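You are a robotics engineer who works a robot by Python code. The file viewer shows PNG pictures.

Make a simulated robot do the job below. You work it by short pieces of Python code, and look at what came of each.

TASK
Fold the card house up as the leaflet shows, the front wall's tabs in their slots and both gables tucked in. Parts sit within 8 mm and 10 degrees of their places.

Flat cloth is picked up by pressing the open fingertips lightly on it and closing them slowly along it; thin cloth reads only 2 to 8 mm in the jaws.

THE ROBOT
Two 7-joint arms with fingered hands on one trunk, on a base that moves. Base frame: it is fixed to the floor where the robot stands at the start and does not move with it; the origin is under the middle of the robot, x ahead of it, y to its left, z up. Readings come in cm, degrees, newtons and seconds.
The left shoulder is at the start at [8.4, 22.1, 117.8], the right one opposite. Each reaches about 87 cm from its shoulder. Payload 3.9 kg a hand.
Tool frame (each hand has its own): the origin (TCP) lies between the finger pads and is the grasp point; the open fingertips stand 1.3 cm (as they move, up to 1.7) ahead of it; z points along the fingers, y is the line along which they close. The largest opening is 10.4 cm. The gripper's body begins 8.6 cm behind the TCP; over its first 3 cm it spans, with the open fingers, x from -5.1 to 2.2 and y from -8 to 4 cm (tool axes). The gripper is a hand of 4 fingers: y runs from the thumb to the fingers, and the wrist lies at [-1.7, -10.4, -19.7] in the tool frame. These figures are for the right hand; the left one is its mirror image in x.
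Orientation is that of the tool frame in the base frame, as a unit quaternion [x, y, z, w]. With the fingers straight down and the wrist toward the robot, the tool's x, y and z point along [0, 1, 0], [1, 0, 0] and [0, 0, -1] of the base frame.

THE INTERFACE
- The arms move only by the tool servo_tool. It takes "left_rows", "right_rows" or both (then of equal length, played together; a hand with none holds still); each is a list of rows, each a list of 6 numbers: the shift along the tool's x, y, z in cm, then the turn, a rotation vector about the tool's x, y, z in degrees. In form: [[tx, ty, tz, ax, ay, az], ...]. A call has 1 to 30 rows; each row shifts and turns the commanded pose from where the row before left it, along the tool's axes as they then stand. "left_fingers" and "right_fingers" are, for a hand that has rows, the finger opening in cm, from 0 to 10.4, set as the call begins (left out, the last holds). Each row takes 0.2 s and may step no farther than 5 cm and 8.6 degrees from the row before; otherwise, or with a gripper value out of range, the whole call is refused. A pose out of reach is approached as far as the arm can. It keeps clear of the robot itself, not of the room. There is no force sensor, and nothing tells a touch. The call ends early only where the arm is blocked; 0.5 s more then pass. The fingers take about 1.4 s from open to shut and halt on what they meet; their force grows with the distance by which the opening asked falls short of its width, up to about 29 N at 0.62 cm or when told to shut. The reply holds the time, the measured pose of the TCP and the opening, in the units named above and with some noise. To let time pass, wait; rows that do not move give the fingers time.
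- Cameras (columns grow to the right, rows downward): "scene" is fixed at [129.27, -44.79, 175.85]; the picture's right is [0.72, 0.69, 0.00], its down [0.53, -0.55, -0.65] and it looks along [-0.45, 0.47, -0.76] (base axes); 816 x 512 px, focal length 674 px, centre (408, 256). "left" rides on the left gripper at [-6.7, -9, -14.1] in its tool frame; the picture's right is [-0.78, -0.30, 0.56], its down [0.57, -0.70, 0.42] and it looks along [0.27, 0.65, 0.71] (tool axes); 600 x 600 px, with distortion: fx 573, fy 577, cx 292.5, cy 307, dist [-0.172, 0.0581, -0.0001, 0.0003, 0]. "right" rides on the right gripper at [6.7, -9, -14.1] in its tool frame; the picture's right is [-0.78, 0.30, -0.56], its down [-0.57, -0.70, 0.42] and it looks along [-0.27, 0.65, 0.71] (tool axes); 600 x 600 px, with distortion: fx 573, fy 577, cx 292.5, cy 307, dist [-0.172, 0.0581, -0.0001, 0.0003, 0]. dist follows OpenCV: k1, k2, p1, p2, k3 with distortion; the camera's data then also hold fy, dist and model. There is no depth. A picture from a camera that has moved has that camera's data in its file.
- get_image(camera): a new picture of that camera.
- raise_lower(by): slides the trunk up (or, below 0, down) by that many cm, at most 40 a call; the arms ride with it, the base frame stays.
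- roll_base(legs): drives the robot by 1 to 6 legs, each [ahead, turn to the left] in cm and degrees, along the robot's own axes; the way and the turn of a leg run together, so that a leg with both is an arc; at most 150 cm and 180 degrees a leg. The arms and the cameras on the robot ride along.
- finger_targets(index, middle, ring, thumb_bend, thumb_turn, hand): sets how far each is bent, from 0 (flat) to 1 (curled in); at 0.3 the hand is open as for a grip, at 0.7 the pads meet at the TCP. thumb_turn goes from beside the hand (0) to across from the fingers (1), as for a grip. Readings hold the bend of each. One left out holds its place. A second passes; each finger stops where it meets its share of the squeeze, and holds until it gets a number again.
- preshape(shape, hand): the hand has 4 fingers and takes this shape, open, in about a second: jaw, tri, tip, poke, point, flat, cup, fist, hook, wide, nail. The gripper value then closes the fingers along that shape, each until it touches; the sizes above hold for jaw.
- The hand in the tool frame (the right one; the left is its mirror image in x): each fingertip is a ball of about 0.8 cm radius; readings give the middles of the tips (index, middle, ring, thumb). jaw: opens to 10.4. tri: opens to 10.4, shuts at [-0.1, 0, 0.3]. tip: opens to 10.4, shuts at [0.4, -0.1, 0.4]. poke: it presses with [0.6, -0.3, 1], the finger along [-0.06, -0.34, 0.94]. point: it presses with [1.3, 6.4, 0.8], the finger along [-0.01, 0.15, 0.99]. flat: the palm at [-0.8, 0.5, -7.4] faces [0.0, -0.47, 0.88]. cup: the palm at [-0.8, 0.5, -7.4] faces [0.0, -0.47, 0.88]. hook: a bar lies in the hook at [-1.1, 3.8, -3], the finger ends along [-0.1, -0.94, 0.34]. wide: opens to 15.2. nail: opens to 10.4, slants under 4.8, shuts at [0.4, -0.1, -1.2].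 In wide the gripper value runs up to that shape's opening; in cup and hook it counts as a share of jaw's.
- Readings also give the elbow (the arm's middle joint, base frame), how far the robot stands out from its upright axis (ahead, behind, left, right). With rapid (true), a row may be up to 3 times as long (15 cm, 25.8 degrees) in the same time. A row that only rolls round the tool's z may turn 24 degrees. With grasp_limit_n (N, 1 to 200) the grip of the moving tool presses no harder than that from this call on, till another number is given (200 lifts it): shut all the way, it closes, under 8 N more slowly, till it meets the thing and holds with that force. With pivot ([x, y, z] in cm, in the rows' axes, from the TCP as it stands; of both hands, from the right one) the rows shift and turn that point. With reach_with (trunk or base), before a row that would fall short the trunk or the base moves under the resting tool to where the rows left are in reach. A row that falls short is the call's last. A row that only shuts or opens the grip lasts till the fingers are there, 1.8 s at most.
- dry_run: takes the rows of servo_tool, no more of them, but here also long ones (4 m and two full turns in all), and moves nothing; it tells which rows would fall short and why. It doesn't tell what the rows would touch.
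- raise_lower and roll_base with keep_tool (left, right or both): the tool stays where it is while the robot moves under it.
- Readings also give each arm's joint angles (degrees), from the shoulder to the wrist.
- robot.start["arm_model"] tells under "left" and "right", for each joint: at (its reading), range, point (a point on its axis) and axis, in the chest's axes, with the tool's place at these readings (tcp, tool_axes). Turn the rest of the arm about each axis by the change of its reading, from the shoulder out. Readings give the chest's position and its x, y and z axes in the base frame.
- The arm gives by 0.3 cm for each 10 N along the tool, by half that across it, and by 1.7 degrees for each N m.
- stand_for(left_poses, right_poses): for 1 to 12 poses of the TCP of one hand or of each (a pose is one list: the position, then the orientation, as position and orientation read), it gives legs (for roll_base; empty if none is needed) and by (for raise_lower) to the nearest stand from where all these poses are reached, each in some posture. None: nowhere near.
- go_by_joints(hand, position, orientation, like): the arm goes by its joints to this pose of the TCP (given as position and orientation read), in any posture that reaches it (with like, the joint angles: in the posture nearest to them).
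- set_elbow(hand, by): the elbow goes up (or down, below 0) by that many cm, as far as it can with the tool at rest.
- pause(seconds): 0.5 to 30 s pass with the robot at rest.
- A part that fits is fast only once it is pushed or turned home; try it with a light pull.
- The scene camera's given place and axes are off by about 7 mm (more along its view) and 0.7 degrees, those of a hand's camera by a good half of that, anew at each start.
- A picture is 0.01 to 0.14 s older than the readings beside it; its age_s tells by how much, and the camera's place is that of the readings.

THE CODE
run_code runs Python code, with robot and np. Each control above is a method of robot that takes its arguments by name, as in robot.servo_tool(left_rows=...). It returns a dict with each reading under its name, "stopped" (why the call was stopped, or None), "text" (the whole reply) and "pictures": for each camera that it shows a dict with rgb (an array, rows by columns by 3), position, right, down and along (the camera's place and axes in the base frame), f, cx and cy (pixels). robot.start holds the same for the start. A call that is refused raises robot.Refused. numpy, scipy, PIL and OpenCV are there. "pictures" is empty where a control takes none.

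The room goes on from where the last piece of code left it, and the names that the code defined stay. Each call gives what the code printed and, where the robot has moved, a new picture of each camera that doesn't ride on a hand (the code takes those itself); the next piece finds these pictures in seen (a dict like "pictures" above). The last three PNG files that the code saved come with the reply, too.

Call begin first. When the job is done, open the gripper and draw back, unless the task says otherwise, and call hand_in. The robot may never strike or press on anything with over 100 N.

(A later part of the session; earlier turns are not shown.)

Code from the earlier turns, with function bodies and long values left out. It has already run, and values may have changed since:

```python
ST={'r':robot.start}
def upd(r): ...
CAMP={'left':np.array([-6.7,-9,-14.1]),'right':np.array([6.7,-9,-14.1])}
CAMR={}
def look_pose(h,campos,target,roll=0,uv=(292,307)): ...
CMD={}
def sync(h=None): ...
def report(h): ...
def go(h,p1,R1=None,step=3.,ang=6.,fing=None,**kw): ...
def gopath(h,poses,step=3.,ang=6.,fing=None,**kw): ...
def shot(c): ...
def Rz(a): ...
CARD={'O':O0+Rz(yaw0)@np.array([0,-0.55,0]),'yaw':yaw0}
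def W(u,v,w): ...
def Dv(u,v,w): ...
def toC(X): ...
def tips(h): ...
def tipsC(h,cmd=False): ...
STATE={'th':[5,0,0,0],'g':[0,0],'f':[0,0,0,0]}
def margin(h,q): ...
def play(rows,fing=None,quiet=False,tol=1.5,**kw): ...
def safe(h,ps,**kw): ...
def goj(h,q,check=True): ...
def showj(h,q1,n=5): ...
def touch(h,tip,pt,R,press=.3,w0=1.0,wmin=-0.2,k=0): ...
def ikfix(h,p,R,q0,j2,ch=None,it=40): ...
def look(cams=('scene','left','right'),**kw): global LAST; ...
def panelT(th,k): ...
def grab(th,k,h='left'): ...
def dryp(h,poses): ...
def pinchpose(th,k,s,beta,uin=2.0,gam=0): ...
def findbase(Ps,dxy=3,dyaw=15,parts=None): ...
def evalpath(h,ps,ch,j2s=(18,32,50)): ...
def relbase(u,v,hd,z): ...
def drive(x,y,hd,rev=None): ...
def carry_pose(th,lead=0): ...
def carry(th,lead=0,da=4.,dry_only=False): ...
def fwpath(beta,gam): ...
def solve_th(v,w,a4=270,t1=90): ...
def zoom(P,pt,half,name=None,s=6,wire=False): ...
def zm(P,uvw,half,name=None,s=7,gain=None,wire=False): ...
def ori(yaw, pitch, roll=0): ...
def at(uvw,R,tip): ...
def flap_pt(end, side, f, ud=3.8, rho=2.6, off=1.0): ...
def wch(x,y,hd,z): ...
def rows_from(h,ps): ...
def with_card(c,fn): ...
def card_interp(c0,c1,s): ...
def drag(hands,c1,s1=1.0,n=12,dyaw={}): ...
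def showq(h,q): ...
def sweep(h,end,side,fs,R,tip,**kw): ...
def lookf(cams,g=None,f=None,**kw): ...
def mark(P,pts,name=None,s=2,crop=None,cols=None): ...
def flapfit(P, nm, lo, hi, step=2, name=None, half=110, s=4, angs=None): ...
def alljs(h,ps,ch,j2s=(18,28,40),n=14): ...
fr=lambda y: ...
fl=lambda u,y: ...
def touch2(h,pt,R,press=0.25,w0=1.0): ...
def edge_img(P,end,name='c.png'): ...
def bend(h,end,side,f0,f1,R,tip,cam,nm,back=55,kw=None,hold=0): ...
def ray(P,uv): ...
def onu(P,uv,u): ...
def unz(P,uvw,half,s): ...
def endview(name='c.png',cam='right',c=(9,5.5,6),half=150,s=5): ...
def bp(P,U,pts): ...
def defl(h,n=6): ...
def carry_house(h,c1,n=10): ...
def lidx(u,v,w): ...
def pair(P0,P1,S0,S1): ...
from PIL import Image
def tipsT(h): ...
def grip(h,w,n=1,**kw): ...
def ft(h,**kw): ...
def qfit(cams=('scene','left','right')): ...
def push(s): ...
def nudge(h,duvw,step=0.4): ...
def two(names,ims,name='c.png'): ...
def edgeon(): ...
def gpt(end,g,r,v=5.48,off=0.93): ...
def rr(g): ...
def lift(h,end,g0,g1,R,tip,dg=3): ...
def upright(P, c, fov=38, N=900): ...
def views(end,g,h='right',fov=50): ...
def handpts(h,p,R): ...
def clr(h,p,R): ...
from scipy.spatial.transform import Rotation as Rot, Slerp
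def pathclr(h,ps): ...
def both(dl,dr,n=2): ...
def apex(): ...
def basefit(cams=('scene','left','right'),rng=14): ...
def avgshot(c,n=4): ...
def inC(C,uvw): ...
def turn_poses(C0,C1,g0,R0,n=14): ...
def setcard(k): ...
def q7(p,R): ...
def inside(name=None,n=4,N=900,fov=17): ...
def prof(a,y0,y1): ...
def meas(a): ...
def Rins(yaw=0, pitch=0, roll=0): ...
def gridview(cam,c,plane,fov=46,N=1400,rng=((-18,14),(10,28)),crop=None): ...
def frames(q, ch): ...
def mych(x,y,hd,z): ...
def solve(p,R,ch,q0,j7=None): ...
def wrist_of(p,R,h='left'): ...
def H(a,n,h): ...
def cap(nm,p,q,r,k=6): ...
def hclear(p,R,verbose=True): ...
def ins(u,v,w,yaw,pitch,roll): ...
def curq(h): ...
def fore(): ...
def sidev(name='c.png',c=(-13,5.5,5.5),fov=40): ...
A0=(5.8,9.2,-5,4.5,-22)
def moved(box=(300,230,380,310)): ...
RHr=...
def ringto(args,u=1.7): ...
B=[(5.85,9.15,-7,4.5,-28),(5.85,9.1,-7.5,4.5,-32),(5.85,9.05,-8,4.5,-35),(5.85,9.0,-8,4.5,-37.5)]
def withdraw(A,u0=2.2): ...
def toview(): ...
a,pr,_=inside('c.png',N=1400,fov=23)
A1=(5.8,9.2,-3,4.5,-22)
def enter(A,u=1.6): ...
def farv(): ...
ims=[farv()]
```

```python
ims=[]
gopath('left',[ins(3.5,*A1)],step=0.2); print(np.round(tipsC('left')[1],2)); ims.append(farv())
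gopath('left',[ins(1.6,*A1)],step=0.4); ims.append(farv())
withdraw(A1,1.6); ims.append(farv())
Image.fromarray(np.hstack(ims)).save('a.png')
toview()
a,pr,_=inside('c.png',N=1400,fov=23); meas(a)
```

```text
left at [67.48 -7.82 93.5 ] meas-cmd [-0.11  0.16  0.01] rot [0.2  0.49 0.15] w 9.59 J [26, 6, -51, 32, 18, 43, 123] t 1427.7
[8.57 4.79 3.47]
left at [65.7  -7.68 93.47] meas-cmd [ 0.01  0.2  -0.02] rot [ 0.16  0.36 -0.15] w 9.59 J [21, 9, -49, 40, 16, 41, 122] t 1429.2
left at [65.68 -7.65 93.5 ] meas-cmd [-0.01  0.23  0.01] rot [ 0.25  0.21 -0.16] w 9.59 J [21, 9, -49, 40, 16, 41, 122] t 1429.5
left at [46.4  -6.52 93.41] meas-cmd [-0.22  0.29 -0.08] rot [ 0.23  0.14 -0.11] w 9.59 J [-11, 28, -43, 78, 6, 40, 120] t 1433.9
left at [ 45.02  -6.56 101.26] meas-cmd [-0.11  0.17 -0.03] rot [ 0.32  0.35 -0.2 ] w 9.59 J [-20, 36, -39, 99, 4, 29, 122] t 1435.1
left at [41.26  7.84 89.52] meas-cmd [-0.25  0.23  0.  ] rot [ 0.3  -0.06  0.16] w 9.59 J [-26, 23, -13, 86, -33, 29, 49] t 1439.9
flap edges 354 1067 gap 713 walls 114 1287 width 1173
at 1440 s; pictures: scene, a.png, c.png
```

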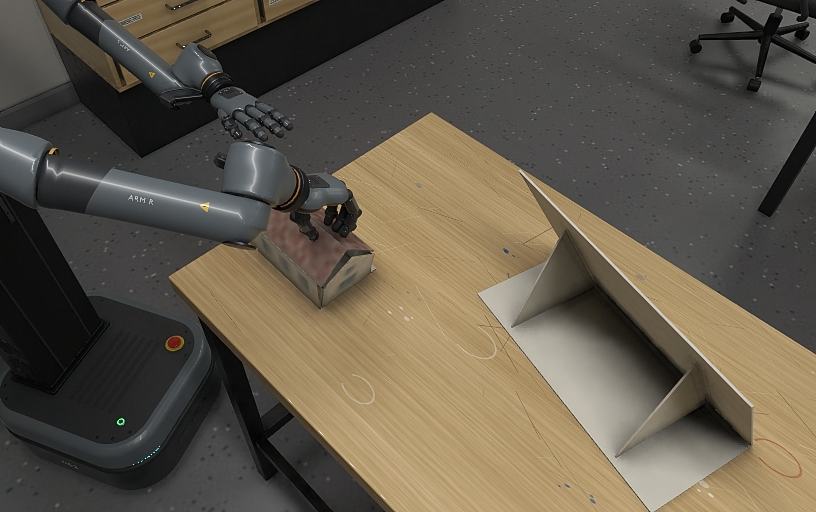

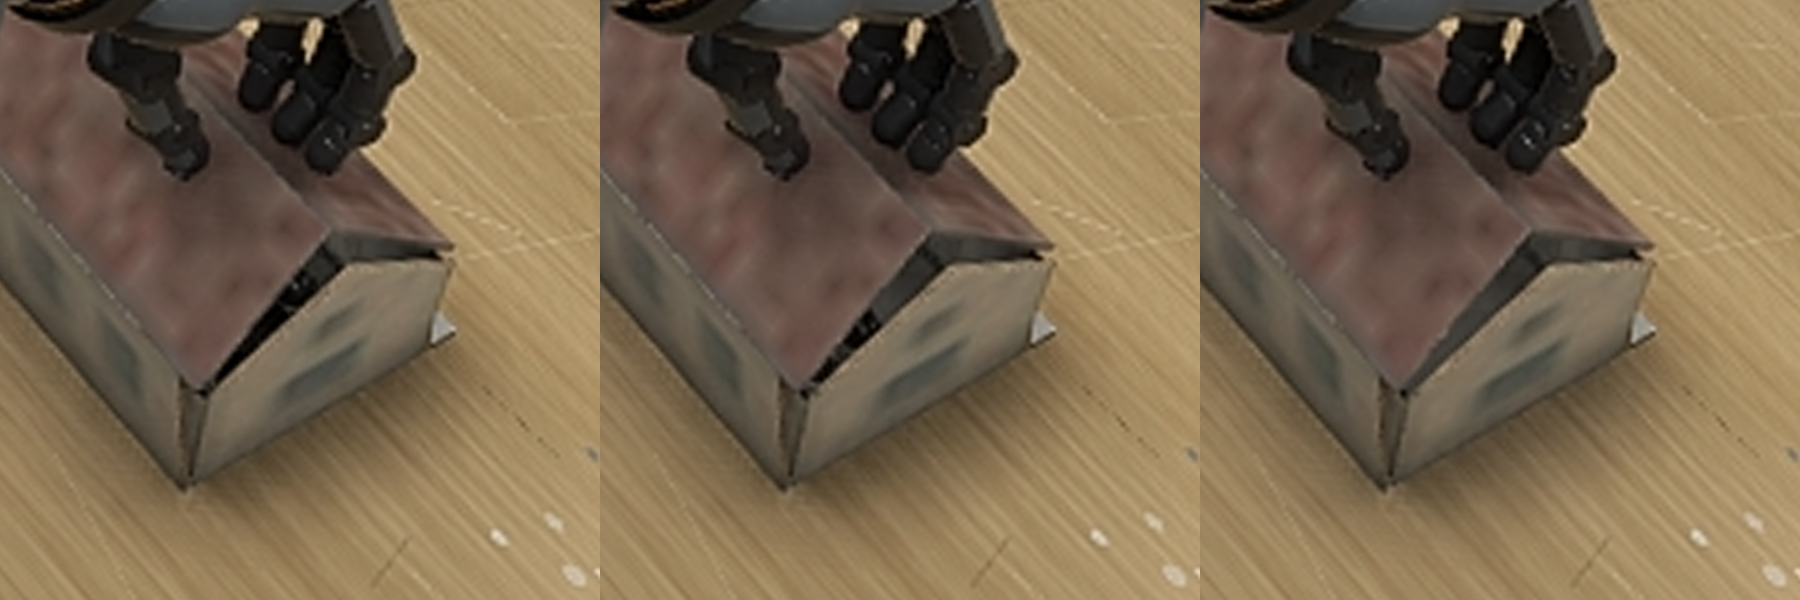

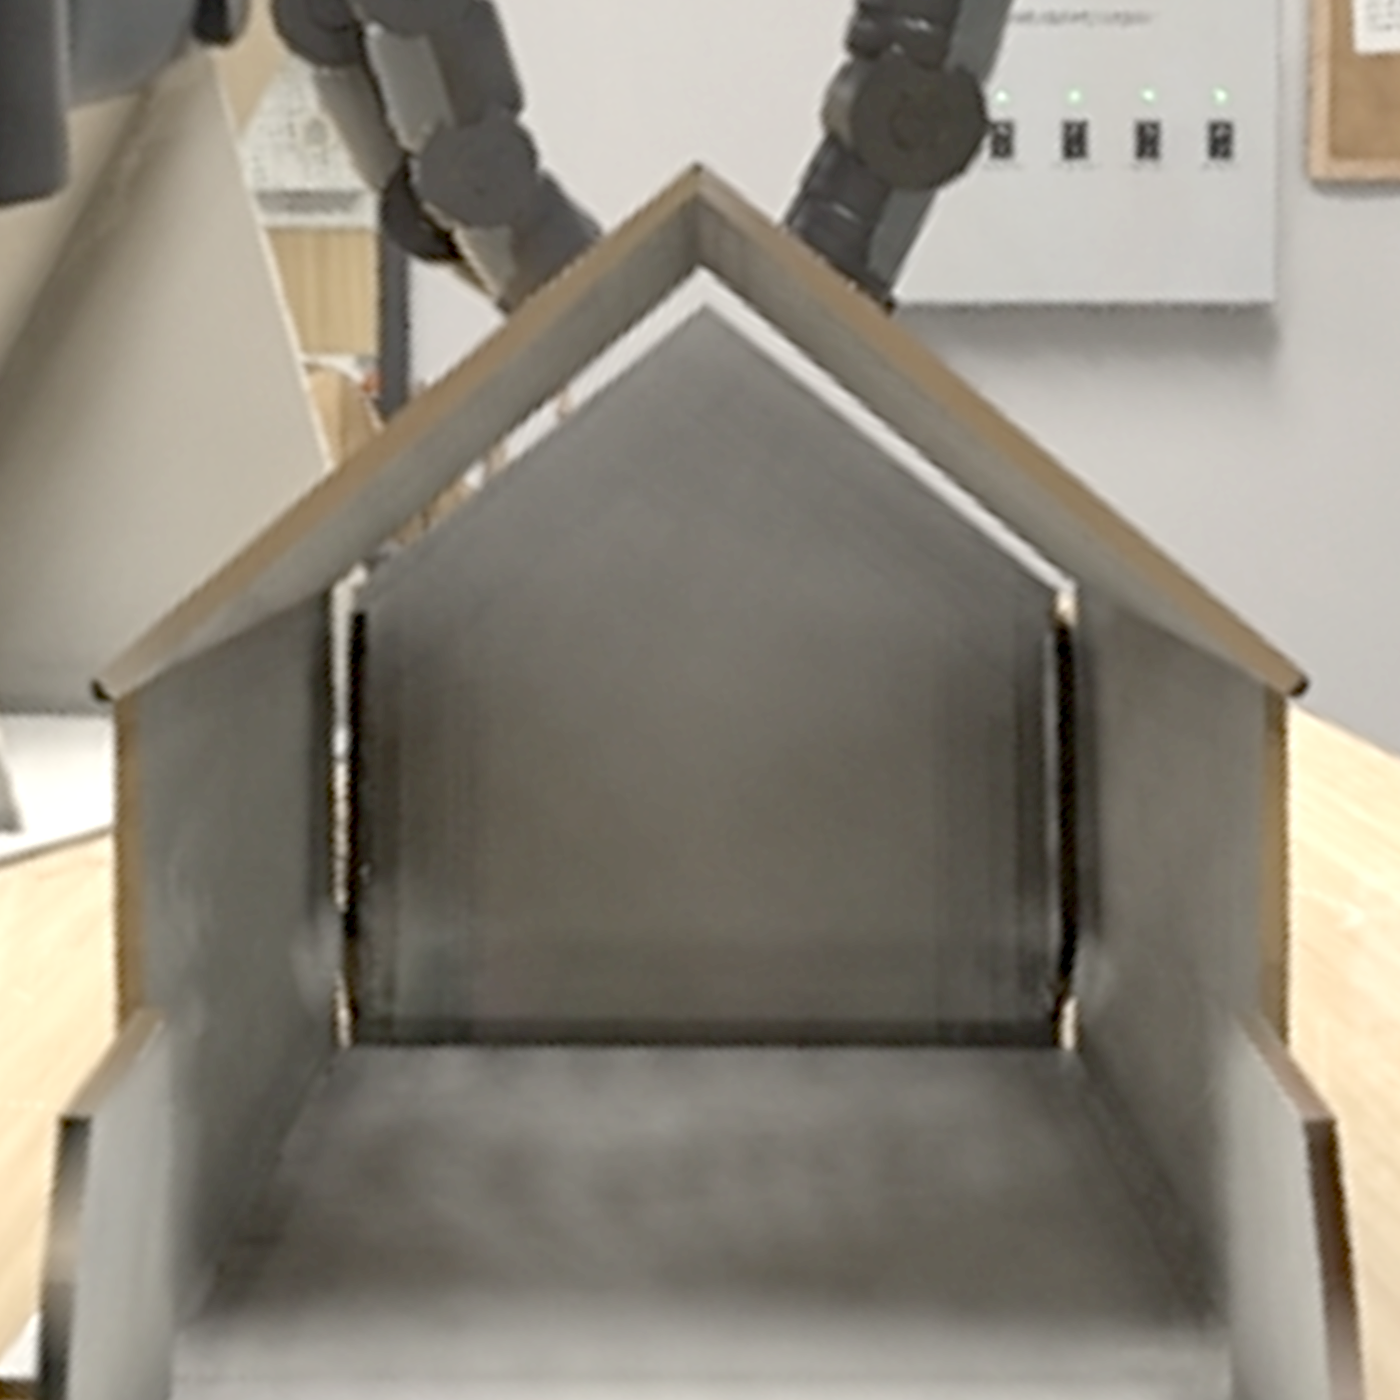

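```python
import inspect
print(report() if 'report' in globals() else None)
print(CARD, STATE)
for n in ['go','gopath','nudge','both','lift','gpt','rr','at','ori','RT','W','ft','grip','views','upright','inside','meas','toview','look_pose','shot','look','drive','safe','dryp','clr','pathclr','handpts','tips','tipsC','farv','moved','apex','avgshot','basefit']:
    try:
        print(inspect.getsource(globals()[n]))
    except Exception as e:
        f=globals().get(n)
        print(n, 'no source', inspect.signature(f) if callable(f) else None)
```

```text
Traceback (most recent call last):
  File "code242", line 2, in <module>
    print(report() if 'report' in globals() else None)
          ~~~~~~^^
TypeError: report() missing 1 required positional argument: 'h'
at 1440 s; pictures: none, as the robot has not moved
```

```python
S=shot('scene');L=shot('left');Rr=shot('right')
Image.fromarray(S['rgb']).resize((1632,1024)).save('a.png')
Image.fromarray(np.hstack([L['rgb'],Rr['rgb']])).save('b.png')
a,_=upright(S,(0,5.5,5),18,900)
b,_=upright(L,(-8,5.5,5),45,900)
Image.fromarray(np.hstack([a,b])).save('c.png')
```

```text
at 1440 s; pictures: a.png, b.png, c.png
```

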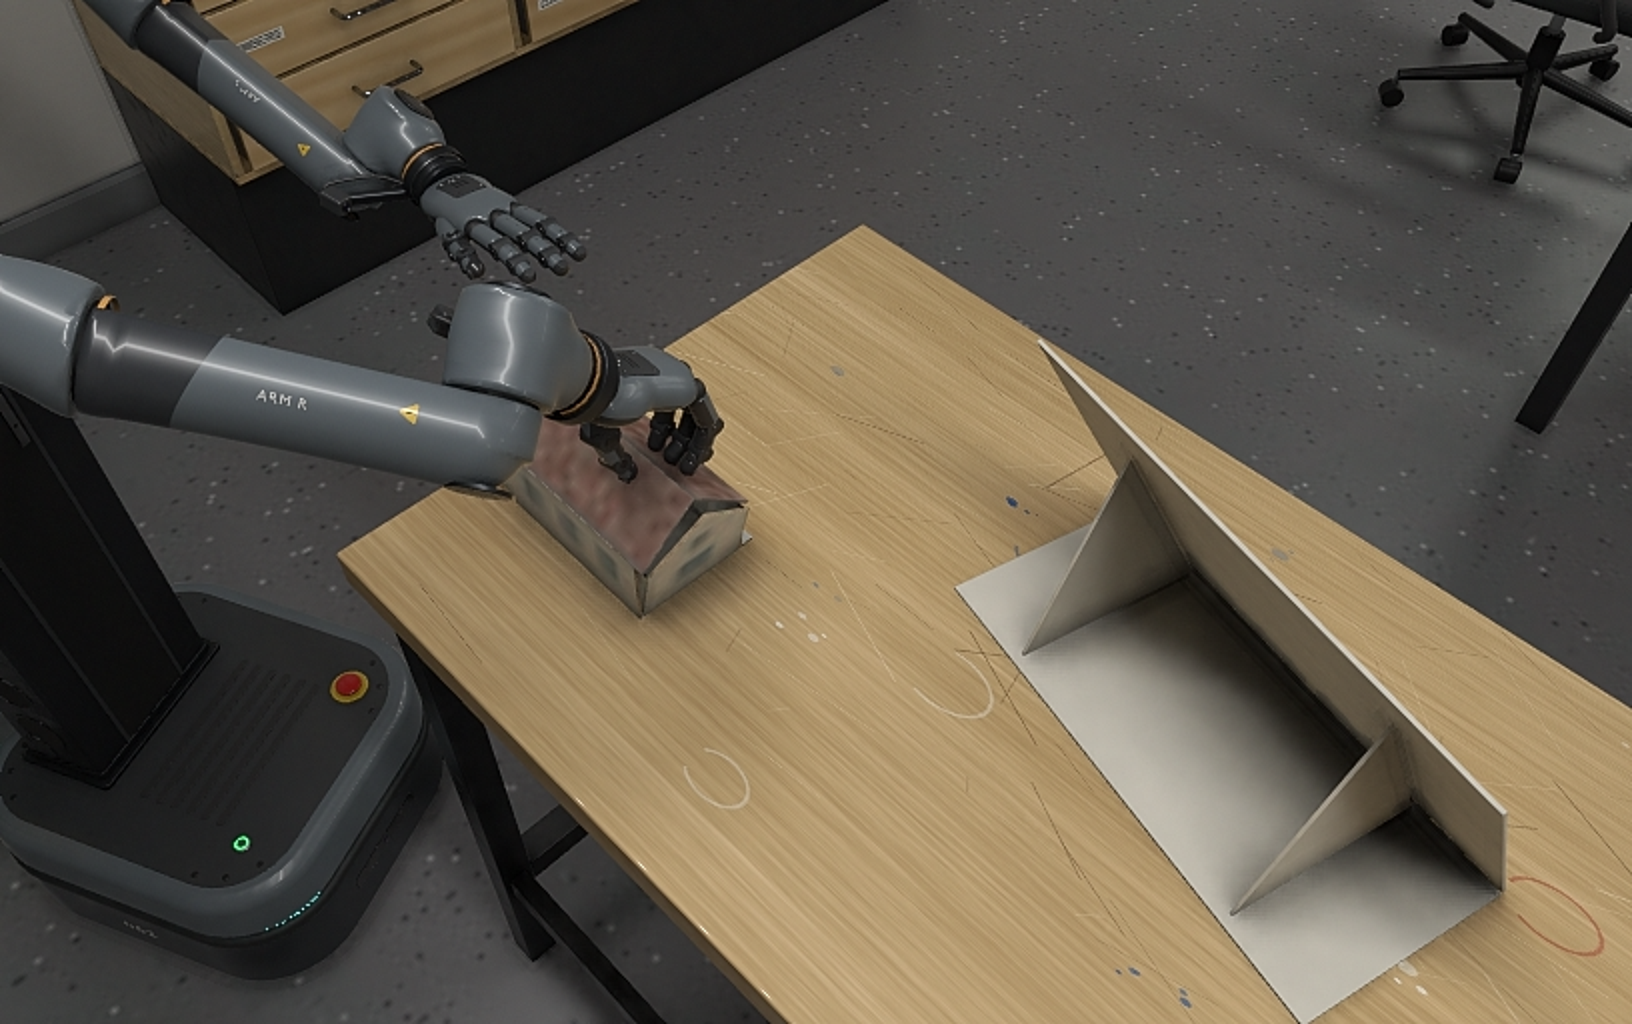

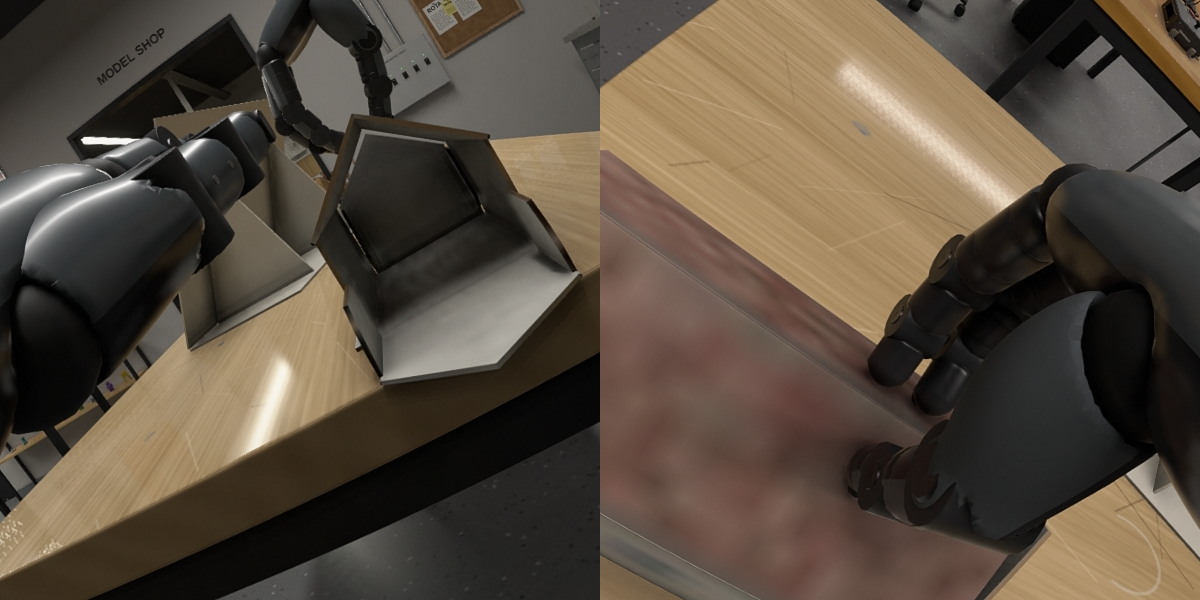

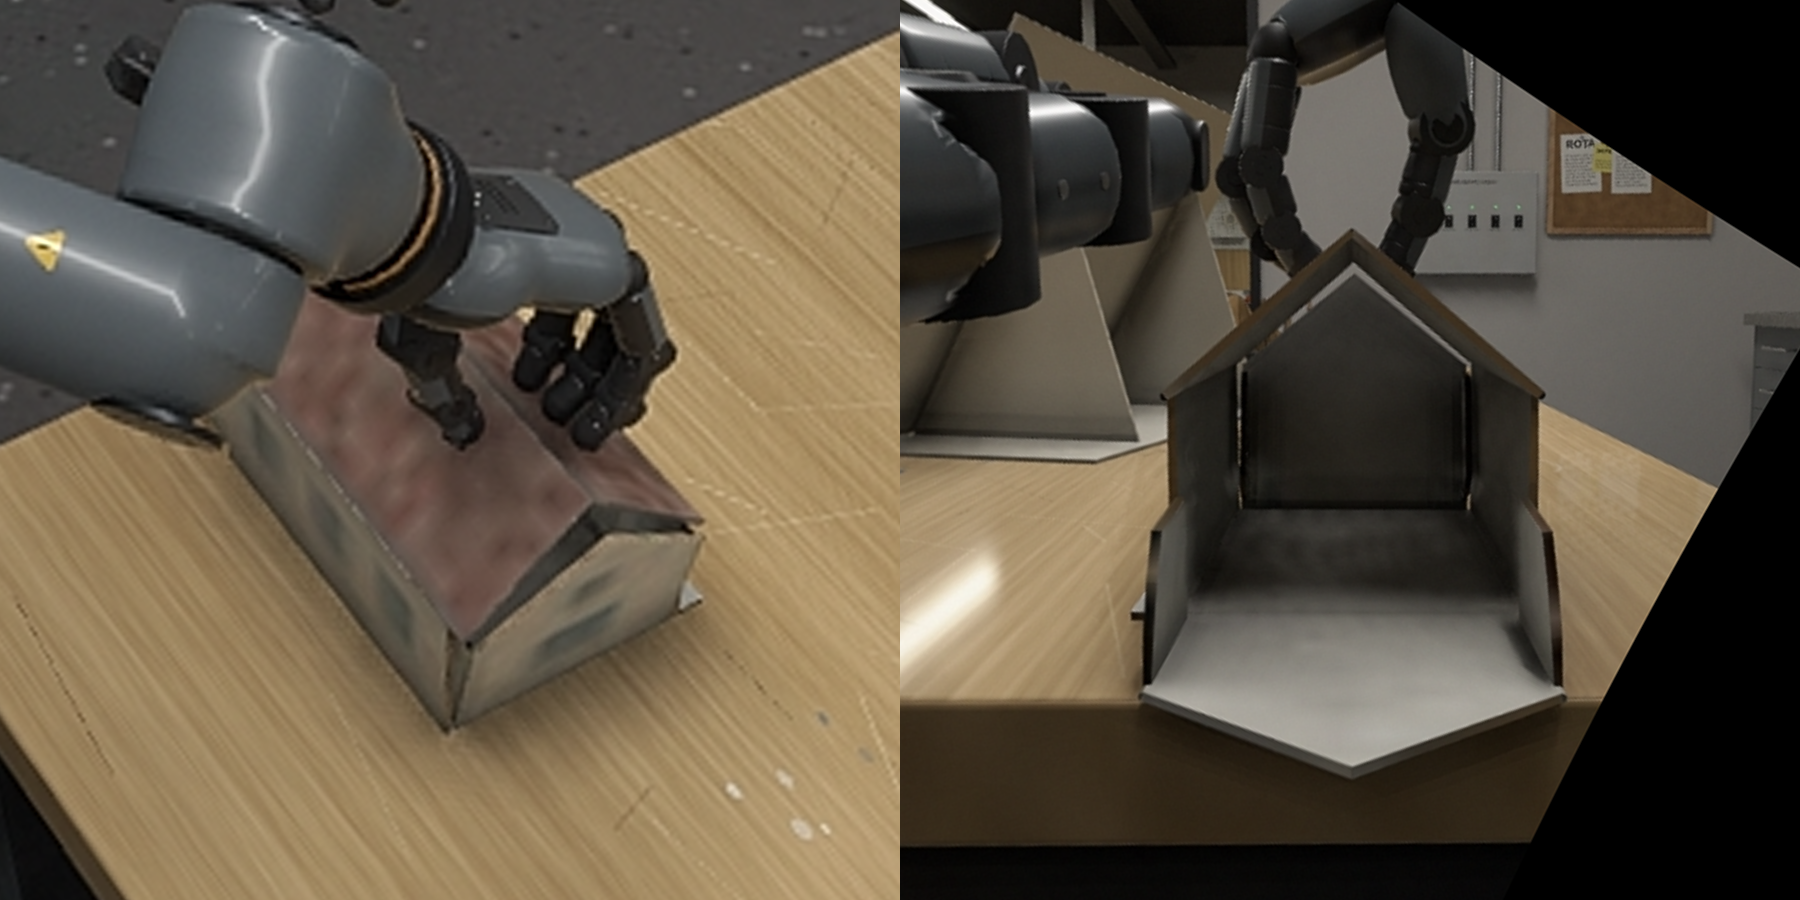

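```python
nudge('right',(0,0,1.2),step=0.4)
nudge('right',(0,0,8),step=2)
report('right')
r=robot.raise_lower(by=-14,keep_tool='both'); upd(r); print(r['stopped'],r['chest position']); 
report('left');report('right')
sync()
r=robot.preshape(shape='hook',hand='right'); upd(r); print(r['right_fingertips'],r['right_bend'])
r=robot.preshape(shape='point',hand='left'); upd(r); print(r['left_fingertips'],r['left_bend'])
a,pr,_=inside('c.png',N=1400,fov=23); meas(a)
```

```text
right at [69.85 -0.18 97.45] meas-cmd [ 0.08 -0.12  0.1 ] rot [-0.    0.   -0.02] w 2.14 J [59, 11, -53, 28, -90, 46, 123] t 1441.0
right at [ 70.01  -0.19 105.29] meas-cmd [ 0.24 -0.13 -0.06] rot [-0.    0.   -0.02] w 1.91 J [62, 20, -55, 43, -92, 52, 136] t 1442.5
right at [ 70.01  -0.19 105.29] meas-cmd [ 0.24 -0.13 -0.06] rot [-0.    0.   -0.02] w 1.91 J [62, 20, -55, 43, -92, 52, 136] t 1442.5
None [11.02, -31.17, 125.67]
left at [41.19  7.98 89.39] meas-cmd [-0.32  0.37 -0.13] rot [0.05 0.04 0.15] w 9.59 J [-35, 40, -12, 114, -35, 14, 66] t 1445.3
right at [ 69.88  -0.09 105.37] meas-cmd [ 0.11 -0.03  0.02] rot [-0.    0.   -0.02] w 1.91 J [71, 27, -51, 53, -94, 64, 147] t 1445.3
[[1.13, 3.54, -1.61], [-1.13, 3.87, -0.91], [-3.23, 3.43, -1.35], [5.05, 4.78, -4.09]] [0.59, 0.51, 0.55, 0.77, 0.13]
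[[-1.25, 6.66, -0.14], [1.08, -0.62, -5.41], [2.97, -0.99, -5.79], [-2.22, 3.27, -2.72]] [0.27, 0.98, 0.98, 0.97, 0.81]
flap edges 348 1062 gap 714 walls 114 1287 width 1173
at 1448 s; pictures: scene, c.png
```

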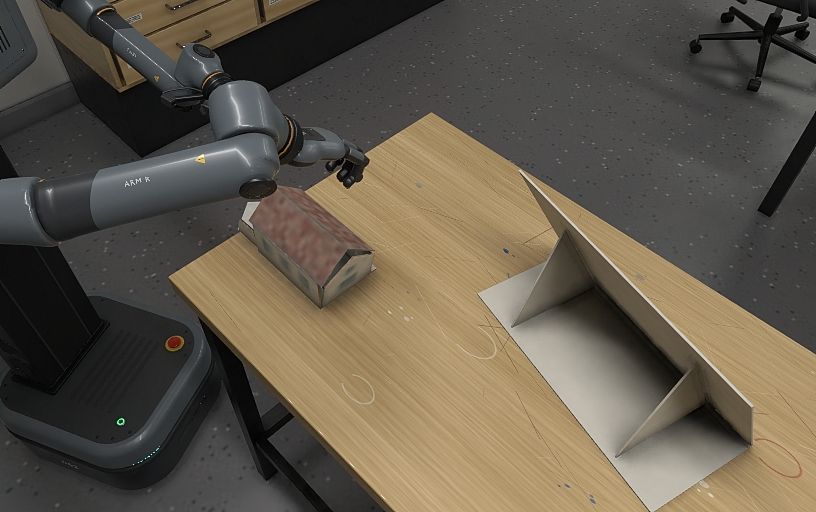

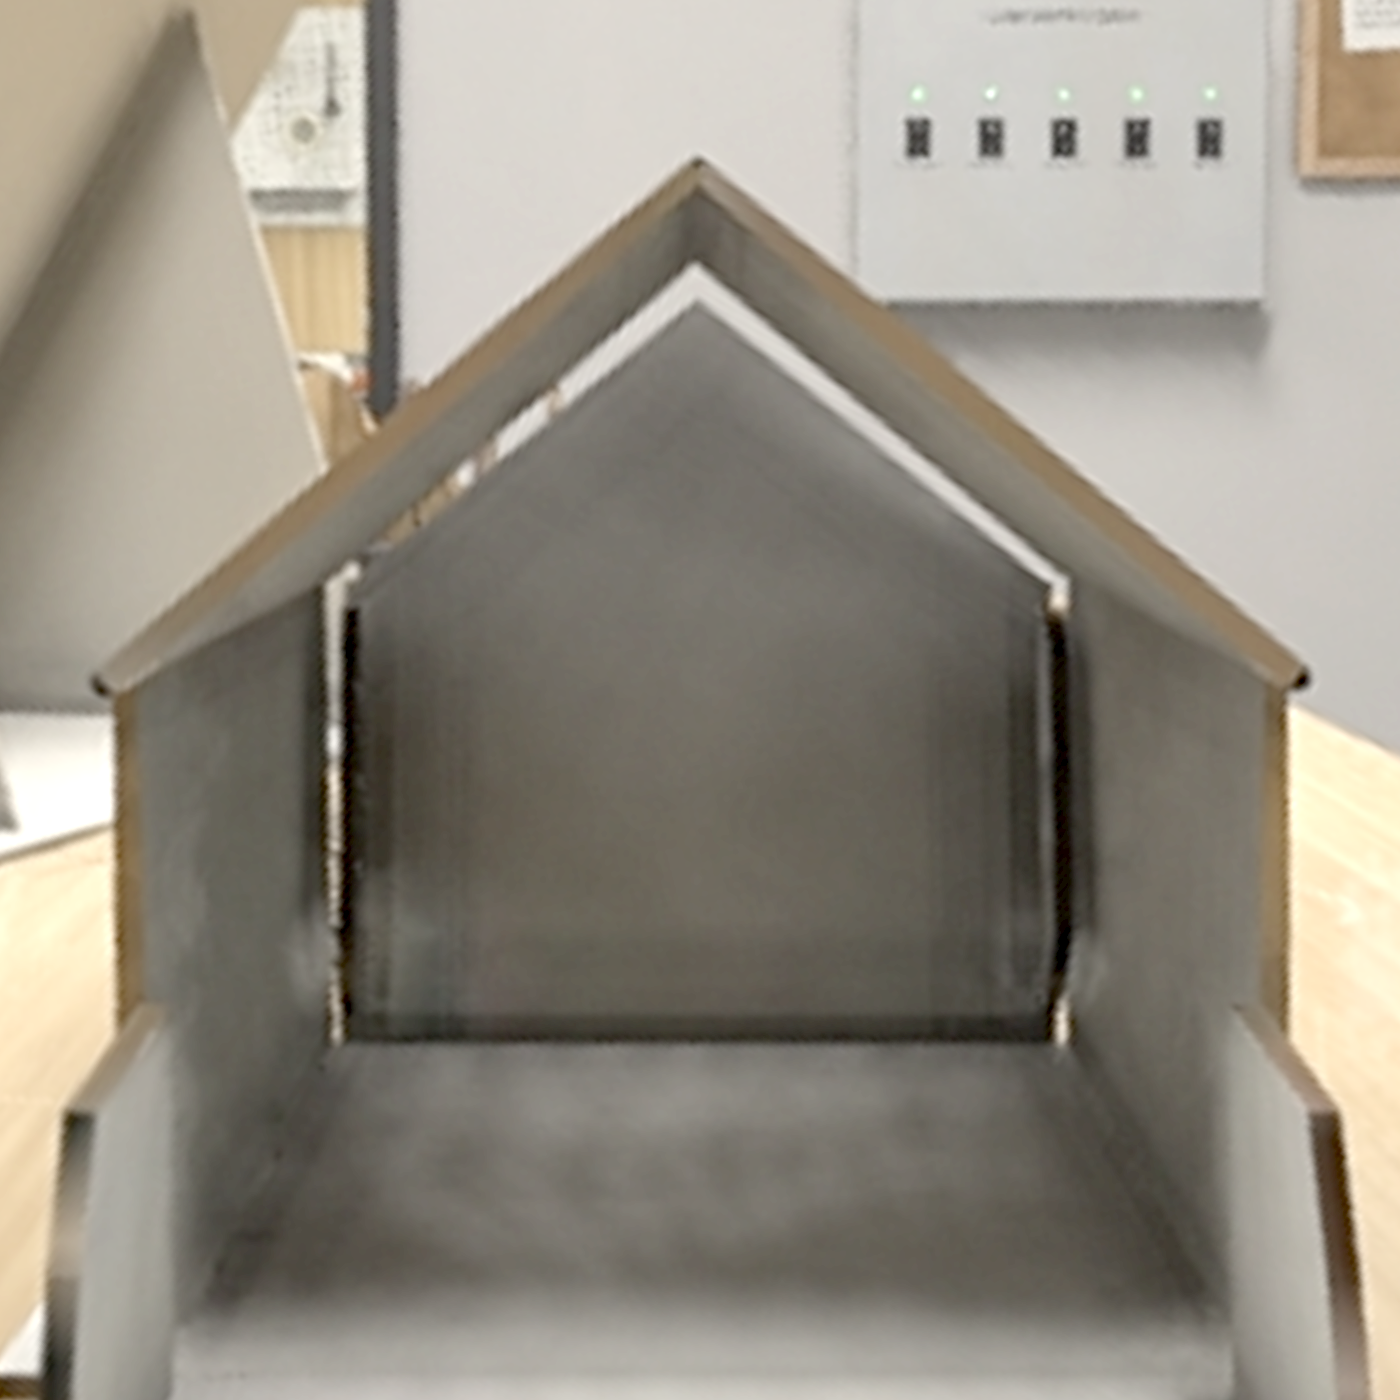

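```python
TLn=np.array([-1.27,6.55,-0.08])
def bpose(tipuvw,camdir,roll):
    # camdir: card-frame direction from camera to the tip
    a=Dv(*camdir); a=a/np.linalg.norm(a)
    t=TLn-CAMP['left']; L=np.linalg.norm(t); t=t/L
    campos=W(*tipuvw)-a*L
    tc=np.linalg.inv(CAMR['left'])@t
    uv=(292.5+573*tc[0]/tc[2],307+577*tc[1]/tc[2])
    return look_pose('left',campos,W(*tipuvw),roll,uv)
for roll in [-30,0,30,60]:
    p,R=bpose((-12,5.5,11.1),(1,0,0.12),roll)
    print(roll,'tip',np.round(toC(p+R@TLn),2),'cam',np.round(toC(p+R@CAMP['left']),1),'fingerdir',np.round(Rz(-CARD['yaw'])@R@np.array([0,.15,.99]),2),'wrist',np.round(toC(p+R@np.array([1.7,-10.4,-19.7])),1),'others',np.round(toC(p+tips('left')[1:]@R.T),1).tolist())
    print(dryp('left',[(p,R)])[:200])
HK=np.array([-1.13,3.87,-0.91])
RH=ori(0,90)
print(dryp('right',[at((14,5.5,19),RH,HK),at((14,5.5,7.8),RH,HK),at((9.4,5.5,7.8),RH,HK)])[:400])
print(np.round(toC(at((9.4,5.5,7.8),RH,HK)[0]+tips('right')@RH.T),2))
```

```text
-30 tip [-12.    5.5  11.1] cam [-33.5   5.5   8.5] fingerdir [ 0.75 -0.66  0.03] wrist [-35.1  12.    0.8] others [[-19.4, 6.4, 5.7], [-19.2, 7.2, 3.9], [-16.3, 5.3, 10.4]]
every row is in reach
left fingertips at the last pose, as now bent (base frame): [[54.2, 0.6, 96.5], [46.9, 1.8, 90.9], [47.1, 2.6, 89.2], [50.0, 0.5, 95.5]]
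0 tip [-12.    5.5  11.1] cam [-33.5   5.5   8.5] fingerdir [ 0.79 -0.54 -0.29] wrist [-35.6  14.8   5.1] others [[-19.6, 8.5, 6.7], [-19.5, 10.1, 5.6], [-16.2, 5.5, 10.3]]
every row is in reach
left fingertips at the last pose, as now bent (base frame): [[54.2, 0.5, 96.5], [46.9, 3.9, 92.0], [47.1, 5.5, 90.9], [50.1, 0.7, 95.5]]
30 tip [-12.    5.5  11.1] cam [-33.5   5.5   8.5] fingerdir [ 0.82 -0.28 -0.51] wrist [-36.2  15.2  10.1] others [[-19.8, 9.8, 8.7], [-19.8, 11.8, 8.5], [-16.2, 5.6, 10.3]]
every row is in reach
left fingertips at the last pose, as now bent (base frame): [[54.2, 0.5, 96.5], [46.7, 5.3, 94.0], [46.8, 7.2, 93.8], [50.1, 0.9, 95.6]]
60 tip [-12.    5.5  11.1] cam [-33.5   5.5   8.5] fingerdir [ 0.82  0.06 -0.57] wrist [-36.8  12.9  14.7] others [[-20.1, 10.0, 11.1], [-20.2, 11.8, 11.8], [-16.3, 5.7, 10.4]]
every row is in reach
left fingertips at the last pose, as now bent (base frame): [[54.2, 0.4, 96.5], [46.4, 5.5, 96.4], [46.5, 7.2, 97.2], [50.0, 1.0, 95.7]]
right hand would fall short: row 4, 5, 6, 7, 8, 9, 10, 11, 12, 13, 14, 15, 16, 17, 18, 19, 20, 21, 22, 23, 24 (row 4: joint 3, 7 at its end (1 is at the shoulder); short by 0.3 cm and 7.0 degrees; another posture of the arm reaches the last pose; with reach_with the robot looks for a place from which the rows are in reach)
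right fingertips at the last pose, as now bent (base frame): [[75.3, 1.6, 9
[[ 8.94  7.63  8.5 ]
 [ 9.23  5.48  7.93]
 [ 8.71  3.29  8.39]
 [10.22 11.67 10.98]]
at 1448 s; pictures: scene
```

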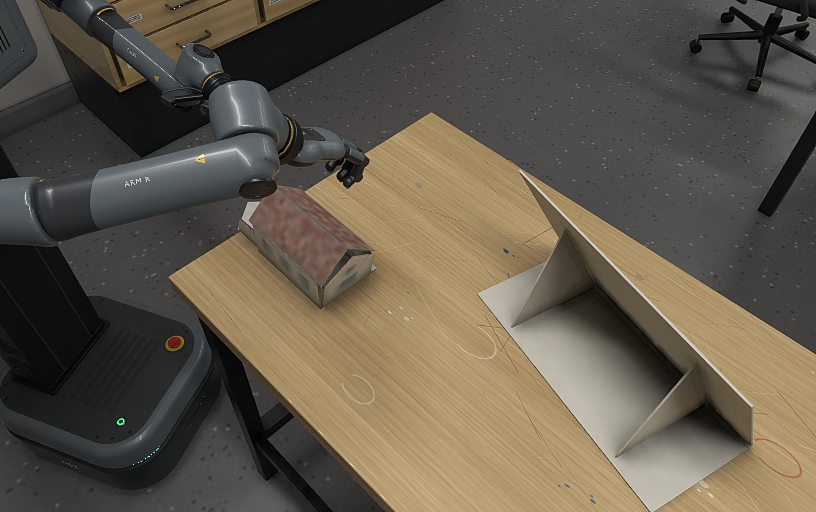

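```python
TRn=TLn*[-1,1,1]
for yaw,pitch,roll in [(100,40,0),(110,45,0),(120,45,0),(110,60,0),(120,60,0),(135,50,0),(110,45,-30),(120,45,30),(100,25,0)]:
    R=ori(yaw,pitch,roll)
    ps=[at((15,2,16),R,TRn),at((13,5,7.5),R,TRn),at((9.4,5.5,7.5),R,TRn)]
    t=dryp('right',ps)
    print(yaw,pitch,roll,t[:230].replace('\n',' '))
print(ST['r'].get("right joints allow a turn about the tool's z of"))
am=robot.start['arm_model']['right']
print([j['range'] for j in am['joints']] if 'joints' in am else am)
```

```text
100 40 0 right hand would fall short: row 7, 8, 13, 14, 15, 16 (row 7: joint 4 at its end (1 is at the shoulder); short by 0.9 cm and 2.0 degrees; the last pose is in reach with the trunk moved by -20.0 cm; with reach_with the robot looks 
110 45 0 right hand would fall short: row 6, 7, 8, 14, 16 (row 6: joint 4 at its end (1 is at the shoulder); short by 1.2 cm and 3.0 degrees; the last pose is in reach with the trunk moved by -20.0 cm; with reach_with the robot looks for a
120 45 0 right hand would fall short: row 5, 6, 7, 8, 14, 15 (row 5: joint 4 at its end (1 is at the shoulder); short by 1.4 cm and 4.0 degrees; no clear posture reaches the last pose from here; it does with the base 10.0 cm ahead and 0.0 
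110 60 0 right hand would fall short: row 6, 7, 8, 14, 15, 16 (row 6: joint 4 at its end (1 is at the shoulder); short by 0.6 cm and 1.0 degrees; the last pose is in reach with the trunk moved by -10.0 cm; with reach_with the robot looks f
120 60 0 right hand would fall short: row 5, 6, 7, 8, 14, 15, 16 (row 5: joint 4 at its end (1 is at the shoulder); short by 1.2 cm and 3.0 degrees; no clear posture reaches the last pose from here; it does with the base 10.0 cm ahead and 
135 50 0 right hand would fall short: row 4, 5, 6, 7, 8, 14, 15, 16 (row 4: joint 4 at its end (1 is at the shoulder); short by 1.7 cm and 6.0 degrees; no clear posture reaches the last pose from here; it does with the base 20.0 cm ahead a
110 45 -30 right hand would fall short: row 5, 6, 7, 8 (row 5: joint 4 at its end (1 is at the shoulder); short by 2.4 cm and 8.0 degrees; no clear posture reaches the last pose from here; it does with the base 20.0 cm ahead and 0.0 to the l
120 45 30 right hand would fall short: row 7, 8, 13, 14, 15, 16 (row 7: joint 4 at its end (1 is at the shoulder); short by 0.7 cm and 2.0 degrees; the last pose is in reach with the trunk moved by -5.0 cm; with reach_with the robot looks f
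100 25 0 right hand would fall short: row 7, 8, 12, 13, 14, 15, 16 (row 7: the arm is stretched; short by 2.3 cm and 8.0 degrees; the last pose is in reach with the trunk moved by -15.0 cm; with reach_with the robot looks for a place from 
None
{'at': [54.8, 66.54, -19.66, 120.1, 66.93, -100.92, 50.68], 'range': [[-66.0, 170.0], [-23.0, 147.0], [-147.0, 147.0], [2.0, 144.0], [-164.0, 164.0], [-115.0, 115.0], [-172.0, 172.0]], 'point': [[6.98, -15.35, 0.01], [8.66, -22.05, 0.84], [13.27, -29.3, -0.33], [26.29, -45.04, -1.47], [32.96, -38.33, 4.71], [45.64, -24.63, 19.76], [48.95, -24.63, 15.37]], 'axis': [[-0.0001, -0.9553, 0.2955], [-0.5763, -0.2415, -0.7807], [0.5323, -0.8358, -0.1344], [-0.39, -0.383, 0.8374], [0.3832, 0.7594, 0.5258], [0.6175, -0.6339, 0.4656], [0.6019, -0.0002, -0.7986]], 'slides': [False, False, False, False, False, False, False], 'tcp': [56.09, -22.95, 0.11], 'tool_axes': [[0.0003, 1.0, 0.0], [1.0, -0.0003, 0.0001], [0.0001, 0.0, -1.0]], 'A': array([[-0.  , -0.96,  0.3 ],
       [-0.58, -0.24, -0.78],
       [ 0.53, -0.84, -0.13],
       [-0.39, -0.38,  0.84],
       [ 0.38,  0.76,  0.53],
       [ 0.62, -0.63,  0.47],
       [ 0.6 , -0.  , -0.8 ]]), 'P': array([[  6.98, -15.35,   0.01],
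       [  8.66, -22.05,   0.84],
       [ 13.27, -29.3 ,  -0.33],
       [ 26.29, -45.04,  -1.47],
       [ 32.96, -38.33,   4.71],
       [ 45.64, -24.63,  19.76],
       [ 48.95, -24.63,  15.37]]), 'Rt': array([[ 0.,  1.,  0.],
       [ 1., -0., -0.],
       [ 0.,  0., -1.]])}
at 1448 s; pictures: scene
```

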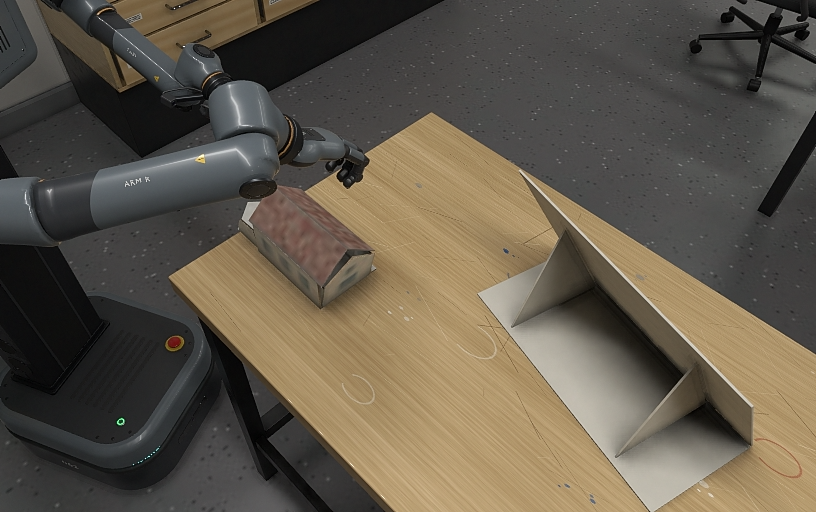

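```python
r=robot.raise_lower(by=-12,keep_tool='both'); upd(r); print(r['stopped'],r['chest position'],r['left_elbow'],r['right_elbow']); 
report('left');report('right'); sync()
for yaw,pitch,roll in [(100,40,0),(110,45,0),(100,60,0),(110,60,0),(110,45,30),(120,45,30),(100,25,0)]:
    R=ori(yaw,pitch,roll)
    ps=[at((12,4,17),R,TRn),at((12.5,5.5,7.5),R,TRn),at((9.4,5.5,7.5),R,TRn)]
    t=dryp('right',ps)
    print(yaw,pitch,roll,t[:200].replace('\n',' '))
for roll in [0,30,60]:
    p,R=bpose((-12,5.5,11.1),(1,0,0.12),roll); print(roll,dryp('left',[(p,R)])[:100])
```

```text
None [10.95, -31.0, 113.76] [-13.09, 8.42, 102.47] [56.14, -39.66, 114.63]
left at [41.19  7.95 89.41] meas-cmd [ 0.   -0.03  0.02] rot [0. 0. 0.] w 9.59 J [-41, 59, -1, 133, -29, 2, 79] t 1450.2
right at [ 69.94  -0.   105.45] meas-cmd [0.06 0.09 0.08] rot [ 0.11 -0.    0.  ] w 4.01 J [83, 29, -48, 50, -90, 73, 150] t 1450.2
100 40 0 right hand would fall short: row 16 (row 16: the arm is stretched; short by 0.9 cm and 0.0 degrees; another posture of the arm reaches the last pose; with reach_with the robot looks for a place from w
110 45 0 right hand would fall short: row 8, 13, 14, 15, 16 (row 8: joint 4 at its end (1 is at the shoulder); short by 1.4 cm and 5.0 degrees; the last pose is in reach with the trunk moved by -5.0 cm; with r
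100 60 0 every row is in reach right fingertips at the last pose, as now bent (base frame): [[76.2, -4.1, 92.5], [78.3, -3.3, 92.1], [80.5, -3.7, 92.3], [72.3, -4.7, 95.3]]
110 60 0 right hand would fall short: row 10, 12, 13, 14, 15, 16 (row 10: joint 3 at its end (1 is at the shoulder); short by 1.2 cm and 0.0 degrees; another posture of the arm reaches the last pose; with reac
110 45 30 every row is in reach right fingertips at the last pose, as now bent (base frame): [[75.2, -4.1, 91.7], [77.1, -3.6, 90.8], [79.1, -4.5, 90.0], [72.4, -4.5, 95.7]]
120 45 30 every row is in reach right fingertips at the last pose, as now bent (base frame): [[75.8, -4.1, 91.8], [77.6, -3.3, 90.8], [79.7, -3.8, 90.0], [73.1, -4.9, 95.7]]
100 25 0 right hand would fall short: row 11, 12, 13, 14, 15, 16 (row 11: the arm is stretched; short by 0.9 cm and 0.0 degrees; the last pose is in reach with the trunk moved by -15.0 cm; with reach_with the 
0 every row is in reach
left fingertips at the last pose, as now bent (base frame): [[54.1, 0.3, 96.1]
30 every row is in reach
left fingertips at the last pose, as now bent (base frame): [[54.1, 0.5, 96.1]
60 every row is in reach
left fingertips at the last pose, as now bent (base frame): [[54.1, 0.6, 96.1]
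at 1450 s; pictures: scene
```

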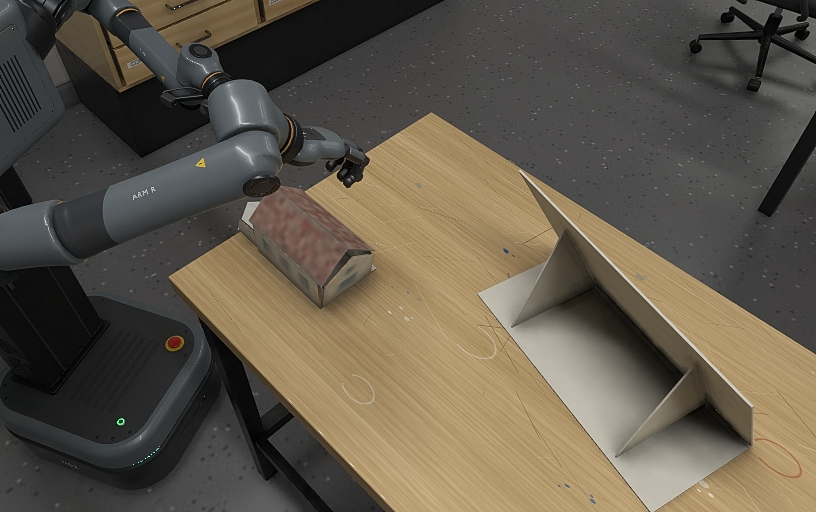

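```python
r=robot.preshape(shape='point',hand='right'); upd(r); print(r['right_fingertips'])
TRn=np.array(r['right_fingertips'][0])
def hdist(c):
    # distance of card point to the house's outer hull (prism u +-9.7, roof, walls)
    u,v,w=c
    dr=(w-(11.6-abs(v-5.5)*0.84))*0.766
    dv=max(-v,v-11.0)
    d2=max(dr,dv); du=abs(u)-9.7
    if d2>0 and du>0: return np.hypot(d2,du)
    return max(d2,du)
for yaw,pitch,roll in [(100,60,0),(110,45,30),(120,45,30),(125,40,30),(120,35,45),(130,45,45),(115,30,30)]:
    R=ori(yaw,pitch,roll)
    p,_=at((9.3,5.5,7.2),R,TRn)
    T=toC(p+tips('right')@R.T)
    K=toC(p+np.array([[1.3,6.1,-2.5],[1.3,5.3,-4.5],[1.3,3.5,-7.5],[2.5,0,-5],[2,-3,-7]])@R.T)
    t=dryp('right',[at((12,4,17),R,TRn),at((12.5,5.5,7.2),R,TRn),(p,R)])
    print(yaw,pitch,roll,t[:60].replace('\n',' '),'thumb',np.round(T[3],1),round(hdist(T[3]),2),'idx',[round(hdist(k),2) for k in K])
```

```text
[[1.27, 6.32, 0.1], [-1.11, -0.78, -5.05], [-2.9, -1.09, -5.5], [1.9, 3.28, -2.71]]
100 60 0 every row is in reach right fingertips at the last pose, as  thumb [9.4 1.4 8.1] -0.04 idx [np.float64(-0.17), np.float64(1.32), np.float64(4.6), np.float64(2.81), np.float64(6.14)]
110 45 30 every row is in reach right fingertips at the last pose, as  thumb [8.6 1.4 7.5] -0.46 idx [np.float64(0.14), np.float64(1.18), np.float64(4.09), np.float64(2.56), np.float64(6.15)]
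120 45 30 every row is in reach right fingertips at the last pose, as  thumb [9.3 1.3 7.5] -0.38 idx [np.float64(0.46), np.float64(1.45), np.float64(4.29), np.float64(2.71), np.float64(6.22)]
125 40 30 right hand would fall short: row 12, 13, 14, 15, 16 (row 12: thumb [9.7 1.3 7.2] -0.0 idx [np.float64(0.7), np.float64(1.67), np.float64(4.29), np.float64(2.69), np.float64(6.17)]
120 35 45 every row is in reach right fingertips at the last pose, as  thumb [8.7 1.4 7.4] -0.54 idx [np.float64(0.55), np.float64(1.3), np.float64(3.8), np.float64(2.58), np.float64(6.11)]
130 45 45 every row is in reach right fingertips at the last pose, as  thumb [9.4 1.4 8. ] -0.12 idx [np.float64(0.71), np.float64(1.7), np.float64(4.54), np.float64(2.68), np.float64(6.21)]
115 30 30 every row is in reach right fingertips at the last pose, as  thumb [8.9 1.4 6.6] -0.75 idx [np.float64(0.47), np.float64(1.12), np.float64(3.28), np.float64(2.49), np.float64(5.8)]
at 1452 s; pictures: scene
```

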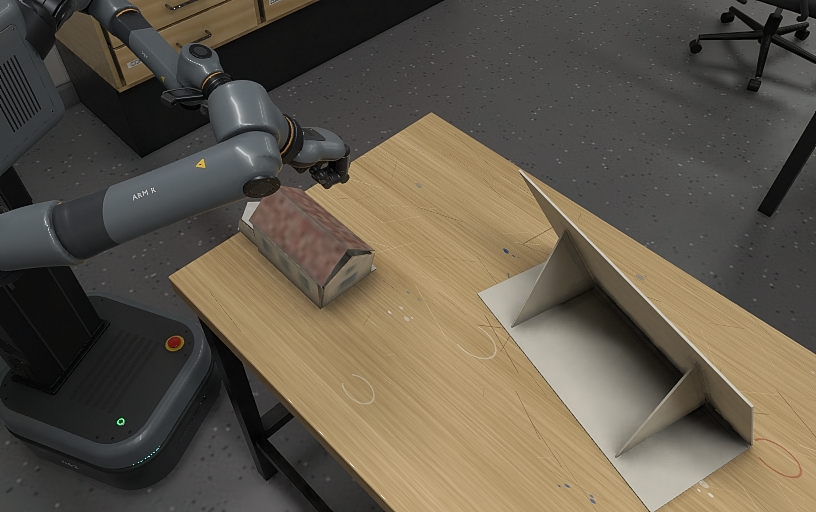

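```python
r=robot.raise_lower(by=14,keep_tool='both'); upd(r); print(r['stopped'],r['chest position']); sync()
safe('right',[(np.array([64,-12,116.]),CMD['right'][1])])
r=robot.preshape(shape='hook',hand='right'); upd(r); print(r['right_fingertips'])
RH=ori(0,90)
q=Rot.from_matrix(RH).as_quat()
r=robot.go_by_joints(hand='right',position=[68,-12,114],orientation=q.tolist(),like=[60,30,-30,60,70,-70,50]); upd(r); print(r['stopped']); sync('right'); report('right'); print(r['right_elbow'],r['chest position'])
print(dryp('right',[at((15,5.5,19),RH,HK),at((15,5.5,7),RH,HK),at((9.4,5.5,7),RH,HK)])[:400])
```

```text
None [11.07, -31.17, 127.78]
right at [ 63.95 -11.92 115.91] meas-cmd [-0.05  0.08 -0.09] rot [ 0.11 -0.12 -0.  ] w 0.0 J [65, 53, -44, 90, -88, 72, 162] t 1456.3
[[1.07, 3.49, -1.53], [-1.13, 3.85, -0.92], [-3.34, 3.42, -1.3], [5.04, 4.83, -4.02]]
None
right at [ 68.04 -12.05 113.95] meas-cmd [0. 0. 0.] rot [0. 0. 0.] w 3.99 J [82, 47, -72, 110, 56, -99, 103] t 1462.2
[57.34, -48.3, 130.6] [11.02, -31.03, 127.78]
every row is in reach
right fingertips at the last pose, as now bent (base frame): [[75.3, 1.6, 93.1], [75.5, -0.5, 92.4], [74.9, -2.7, 92.9], [76.9, 5.5, 95.6]]
at 1462 s; pictures: scene
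```

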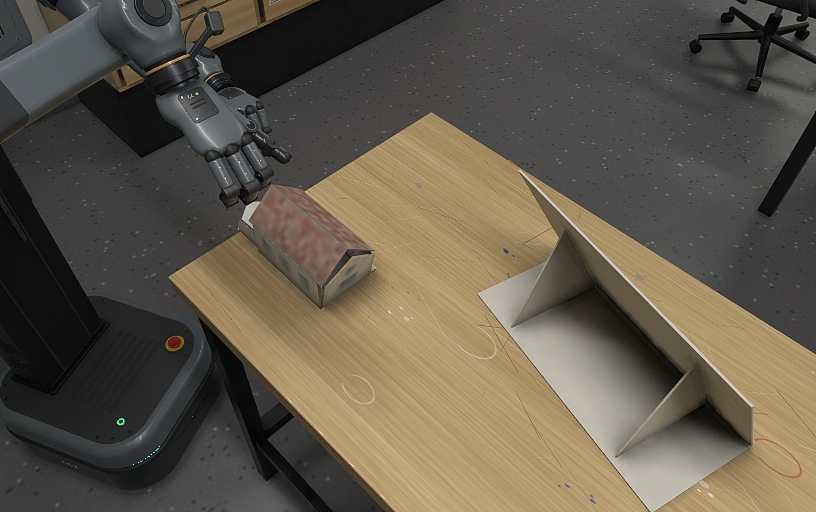

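```python
r=robot.finger_targets(hand='right',index=0.62,middle=0.62,ring=0.62); upd(r)
r=robot.pause(seconds=0.5); upd(r); print(r['right_fingertips'],r['right_bend'])
HK=np.array(r['right_fingertips'][1])
safe('right',[at((16,5.5,22),RH,HK),at((16,5.5,13),RH,HK)])
TLn=np.mean([upd(robot.pause(seconds=0.5))['left_fingertips'][0] for i in range(2)],0); print(TLn)
safe('left',[bpose((-15,5.5,11.1),(1,0,0.12),40)])
L=shot('left');Rr=shot('right')
Image.fromarray(np.hstack([L['rgb'],Rr['rgb']])).save('b.png')
b,pr=upright(L,(-8,5.5,6),45,900)
a,_=upright(shot('scene'),(8,5.5,8),18,900)
Image.fromarray(np.hstack([a,b])).save('c.png')
```

```text
[[0.83, 0.7, -0.44], [-1.1, 1.83, 0.38], [-3.06, 1.59, -0.05], [5.04, 4.83, -4.02]] [0.73, 0.62, 0.64, 0.36, 0.13]
right at [80.28  0.24 98.99] meas-cmd [-0.19  0.02  0.31] rot [-0.08  0.08 -0.06] w 5.39 J [83, 5, -86, 35, 55, -67, 84] t 1466.5
[-1.26  6.23 -0.03]
left at [47.83  3.35 92.09] meas-cmd [-0.04 -0.13  0.3 ] rot [0.32 0.28 0.06] w 9.59 J [-21, 36, -18, 105, -38, 26, 56] t 1469.4
at 1469 s; pictures: scene, b.png, c.png
```

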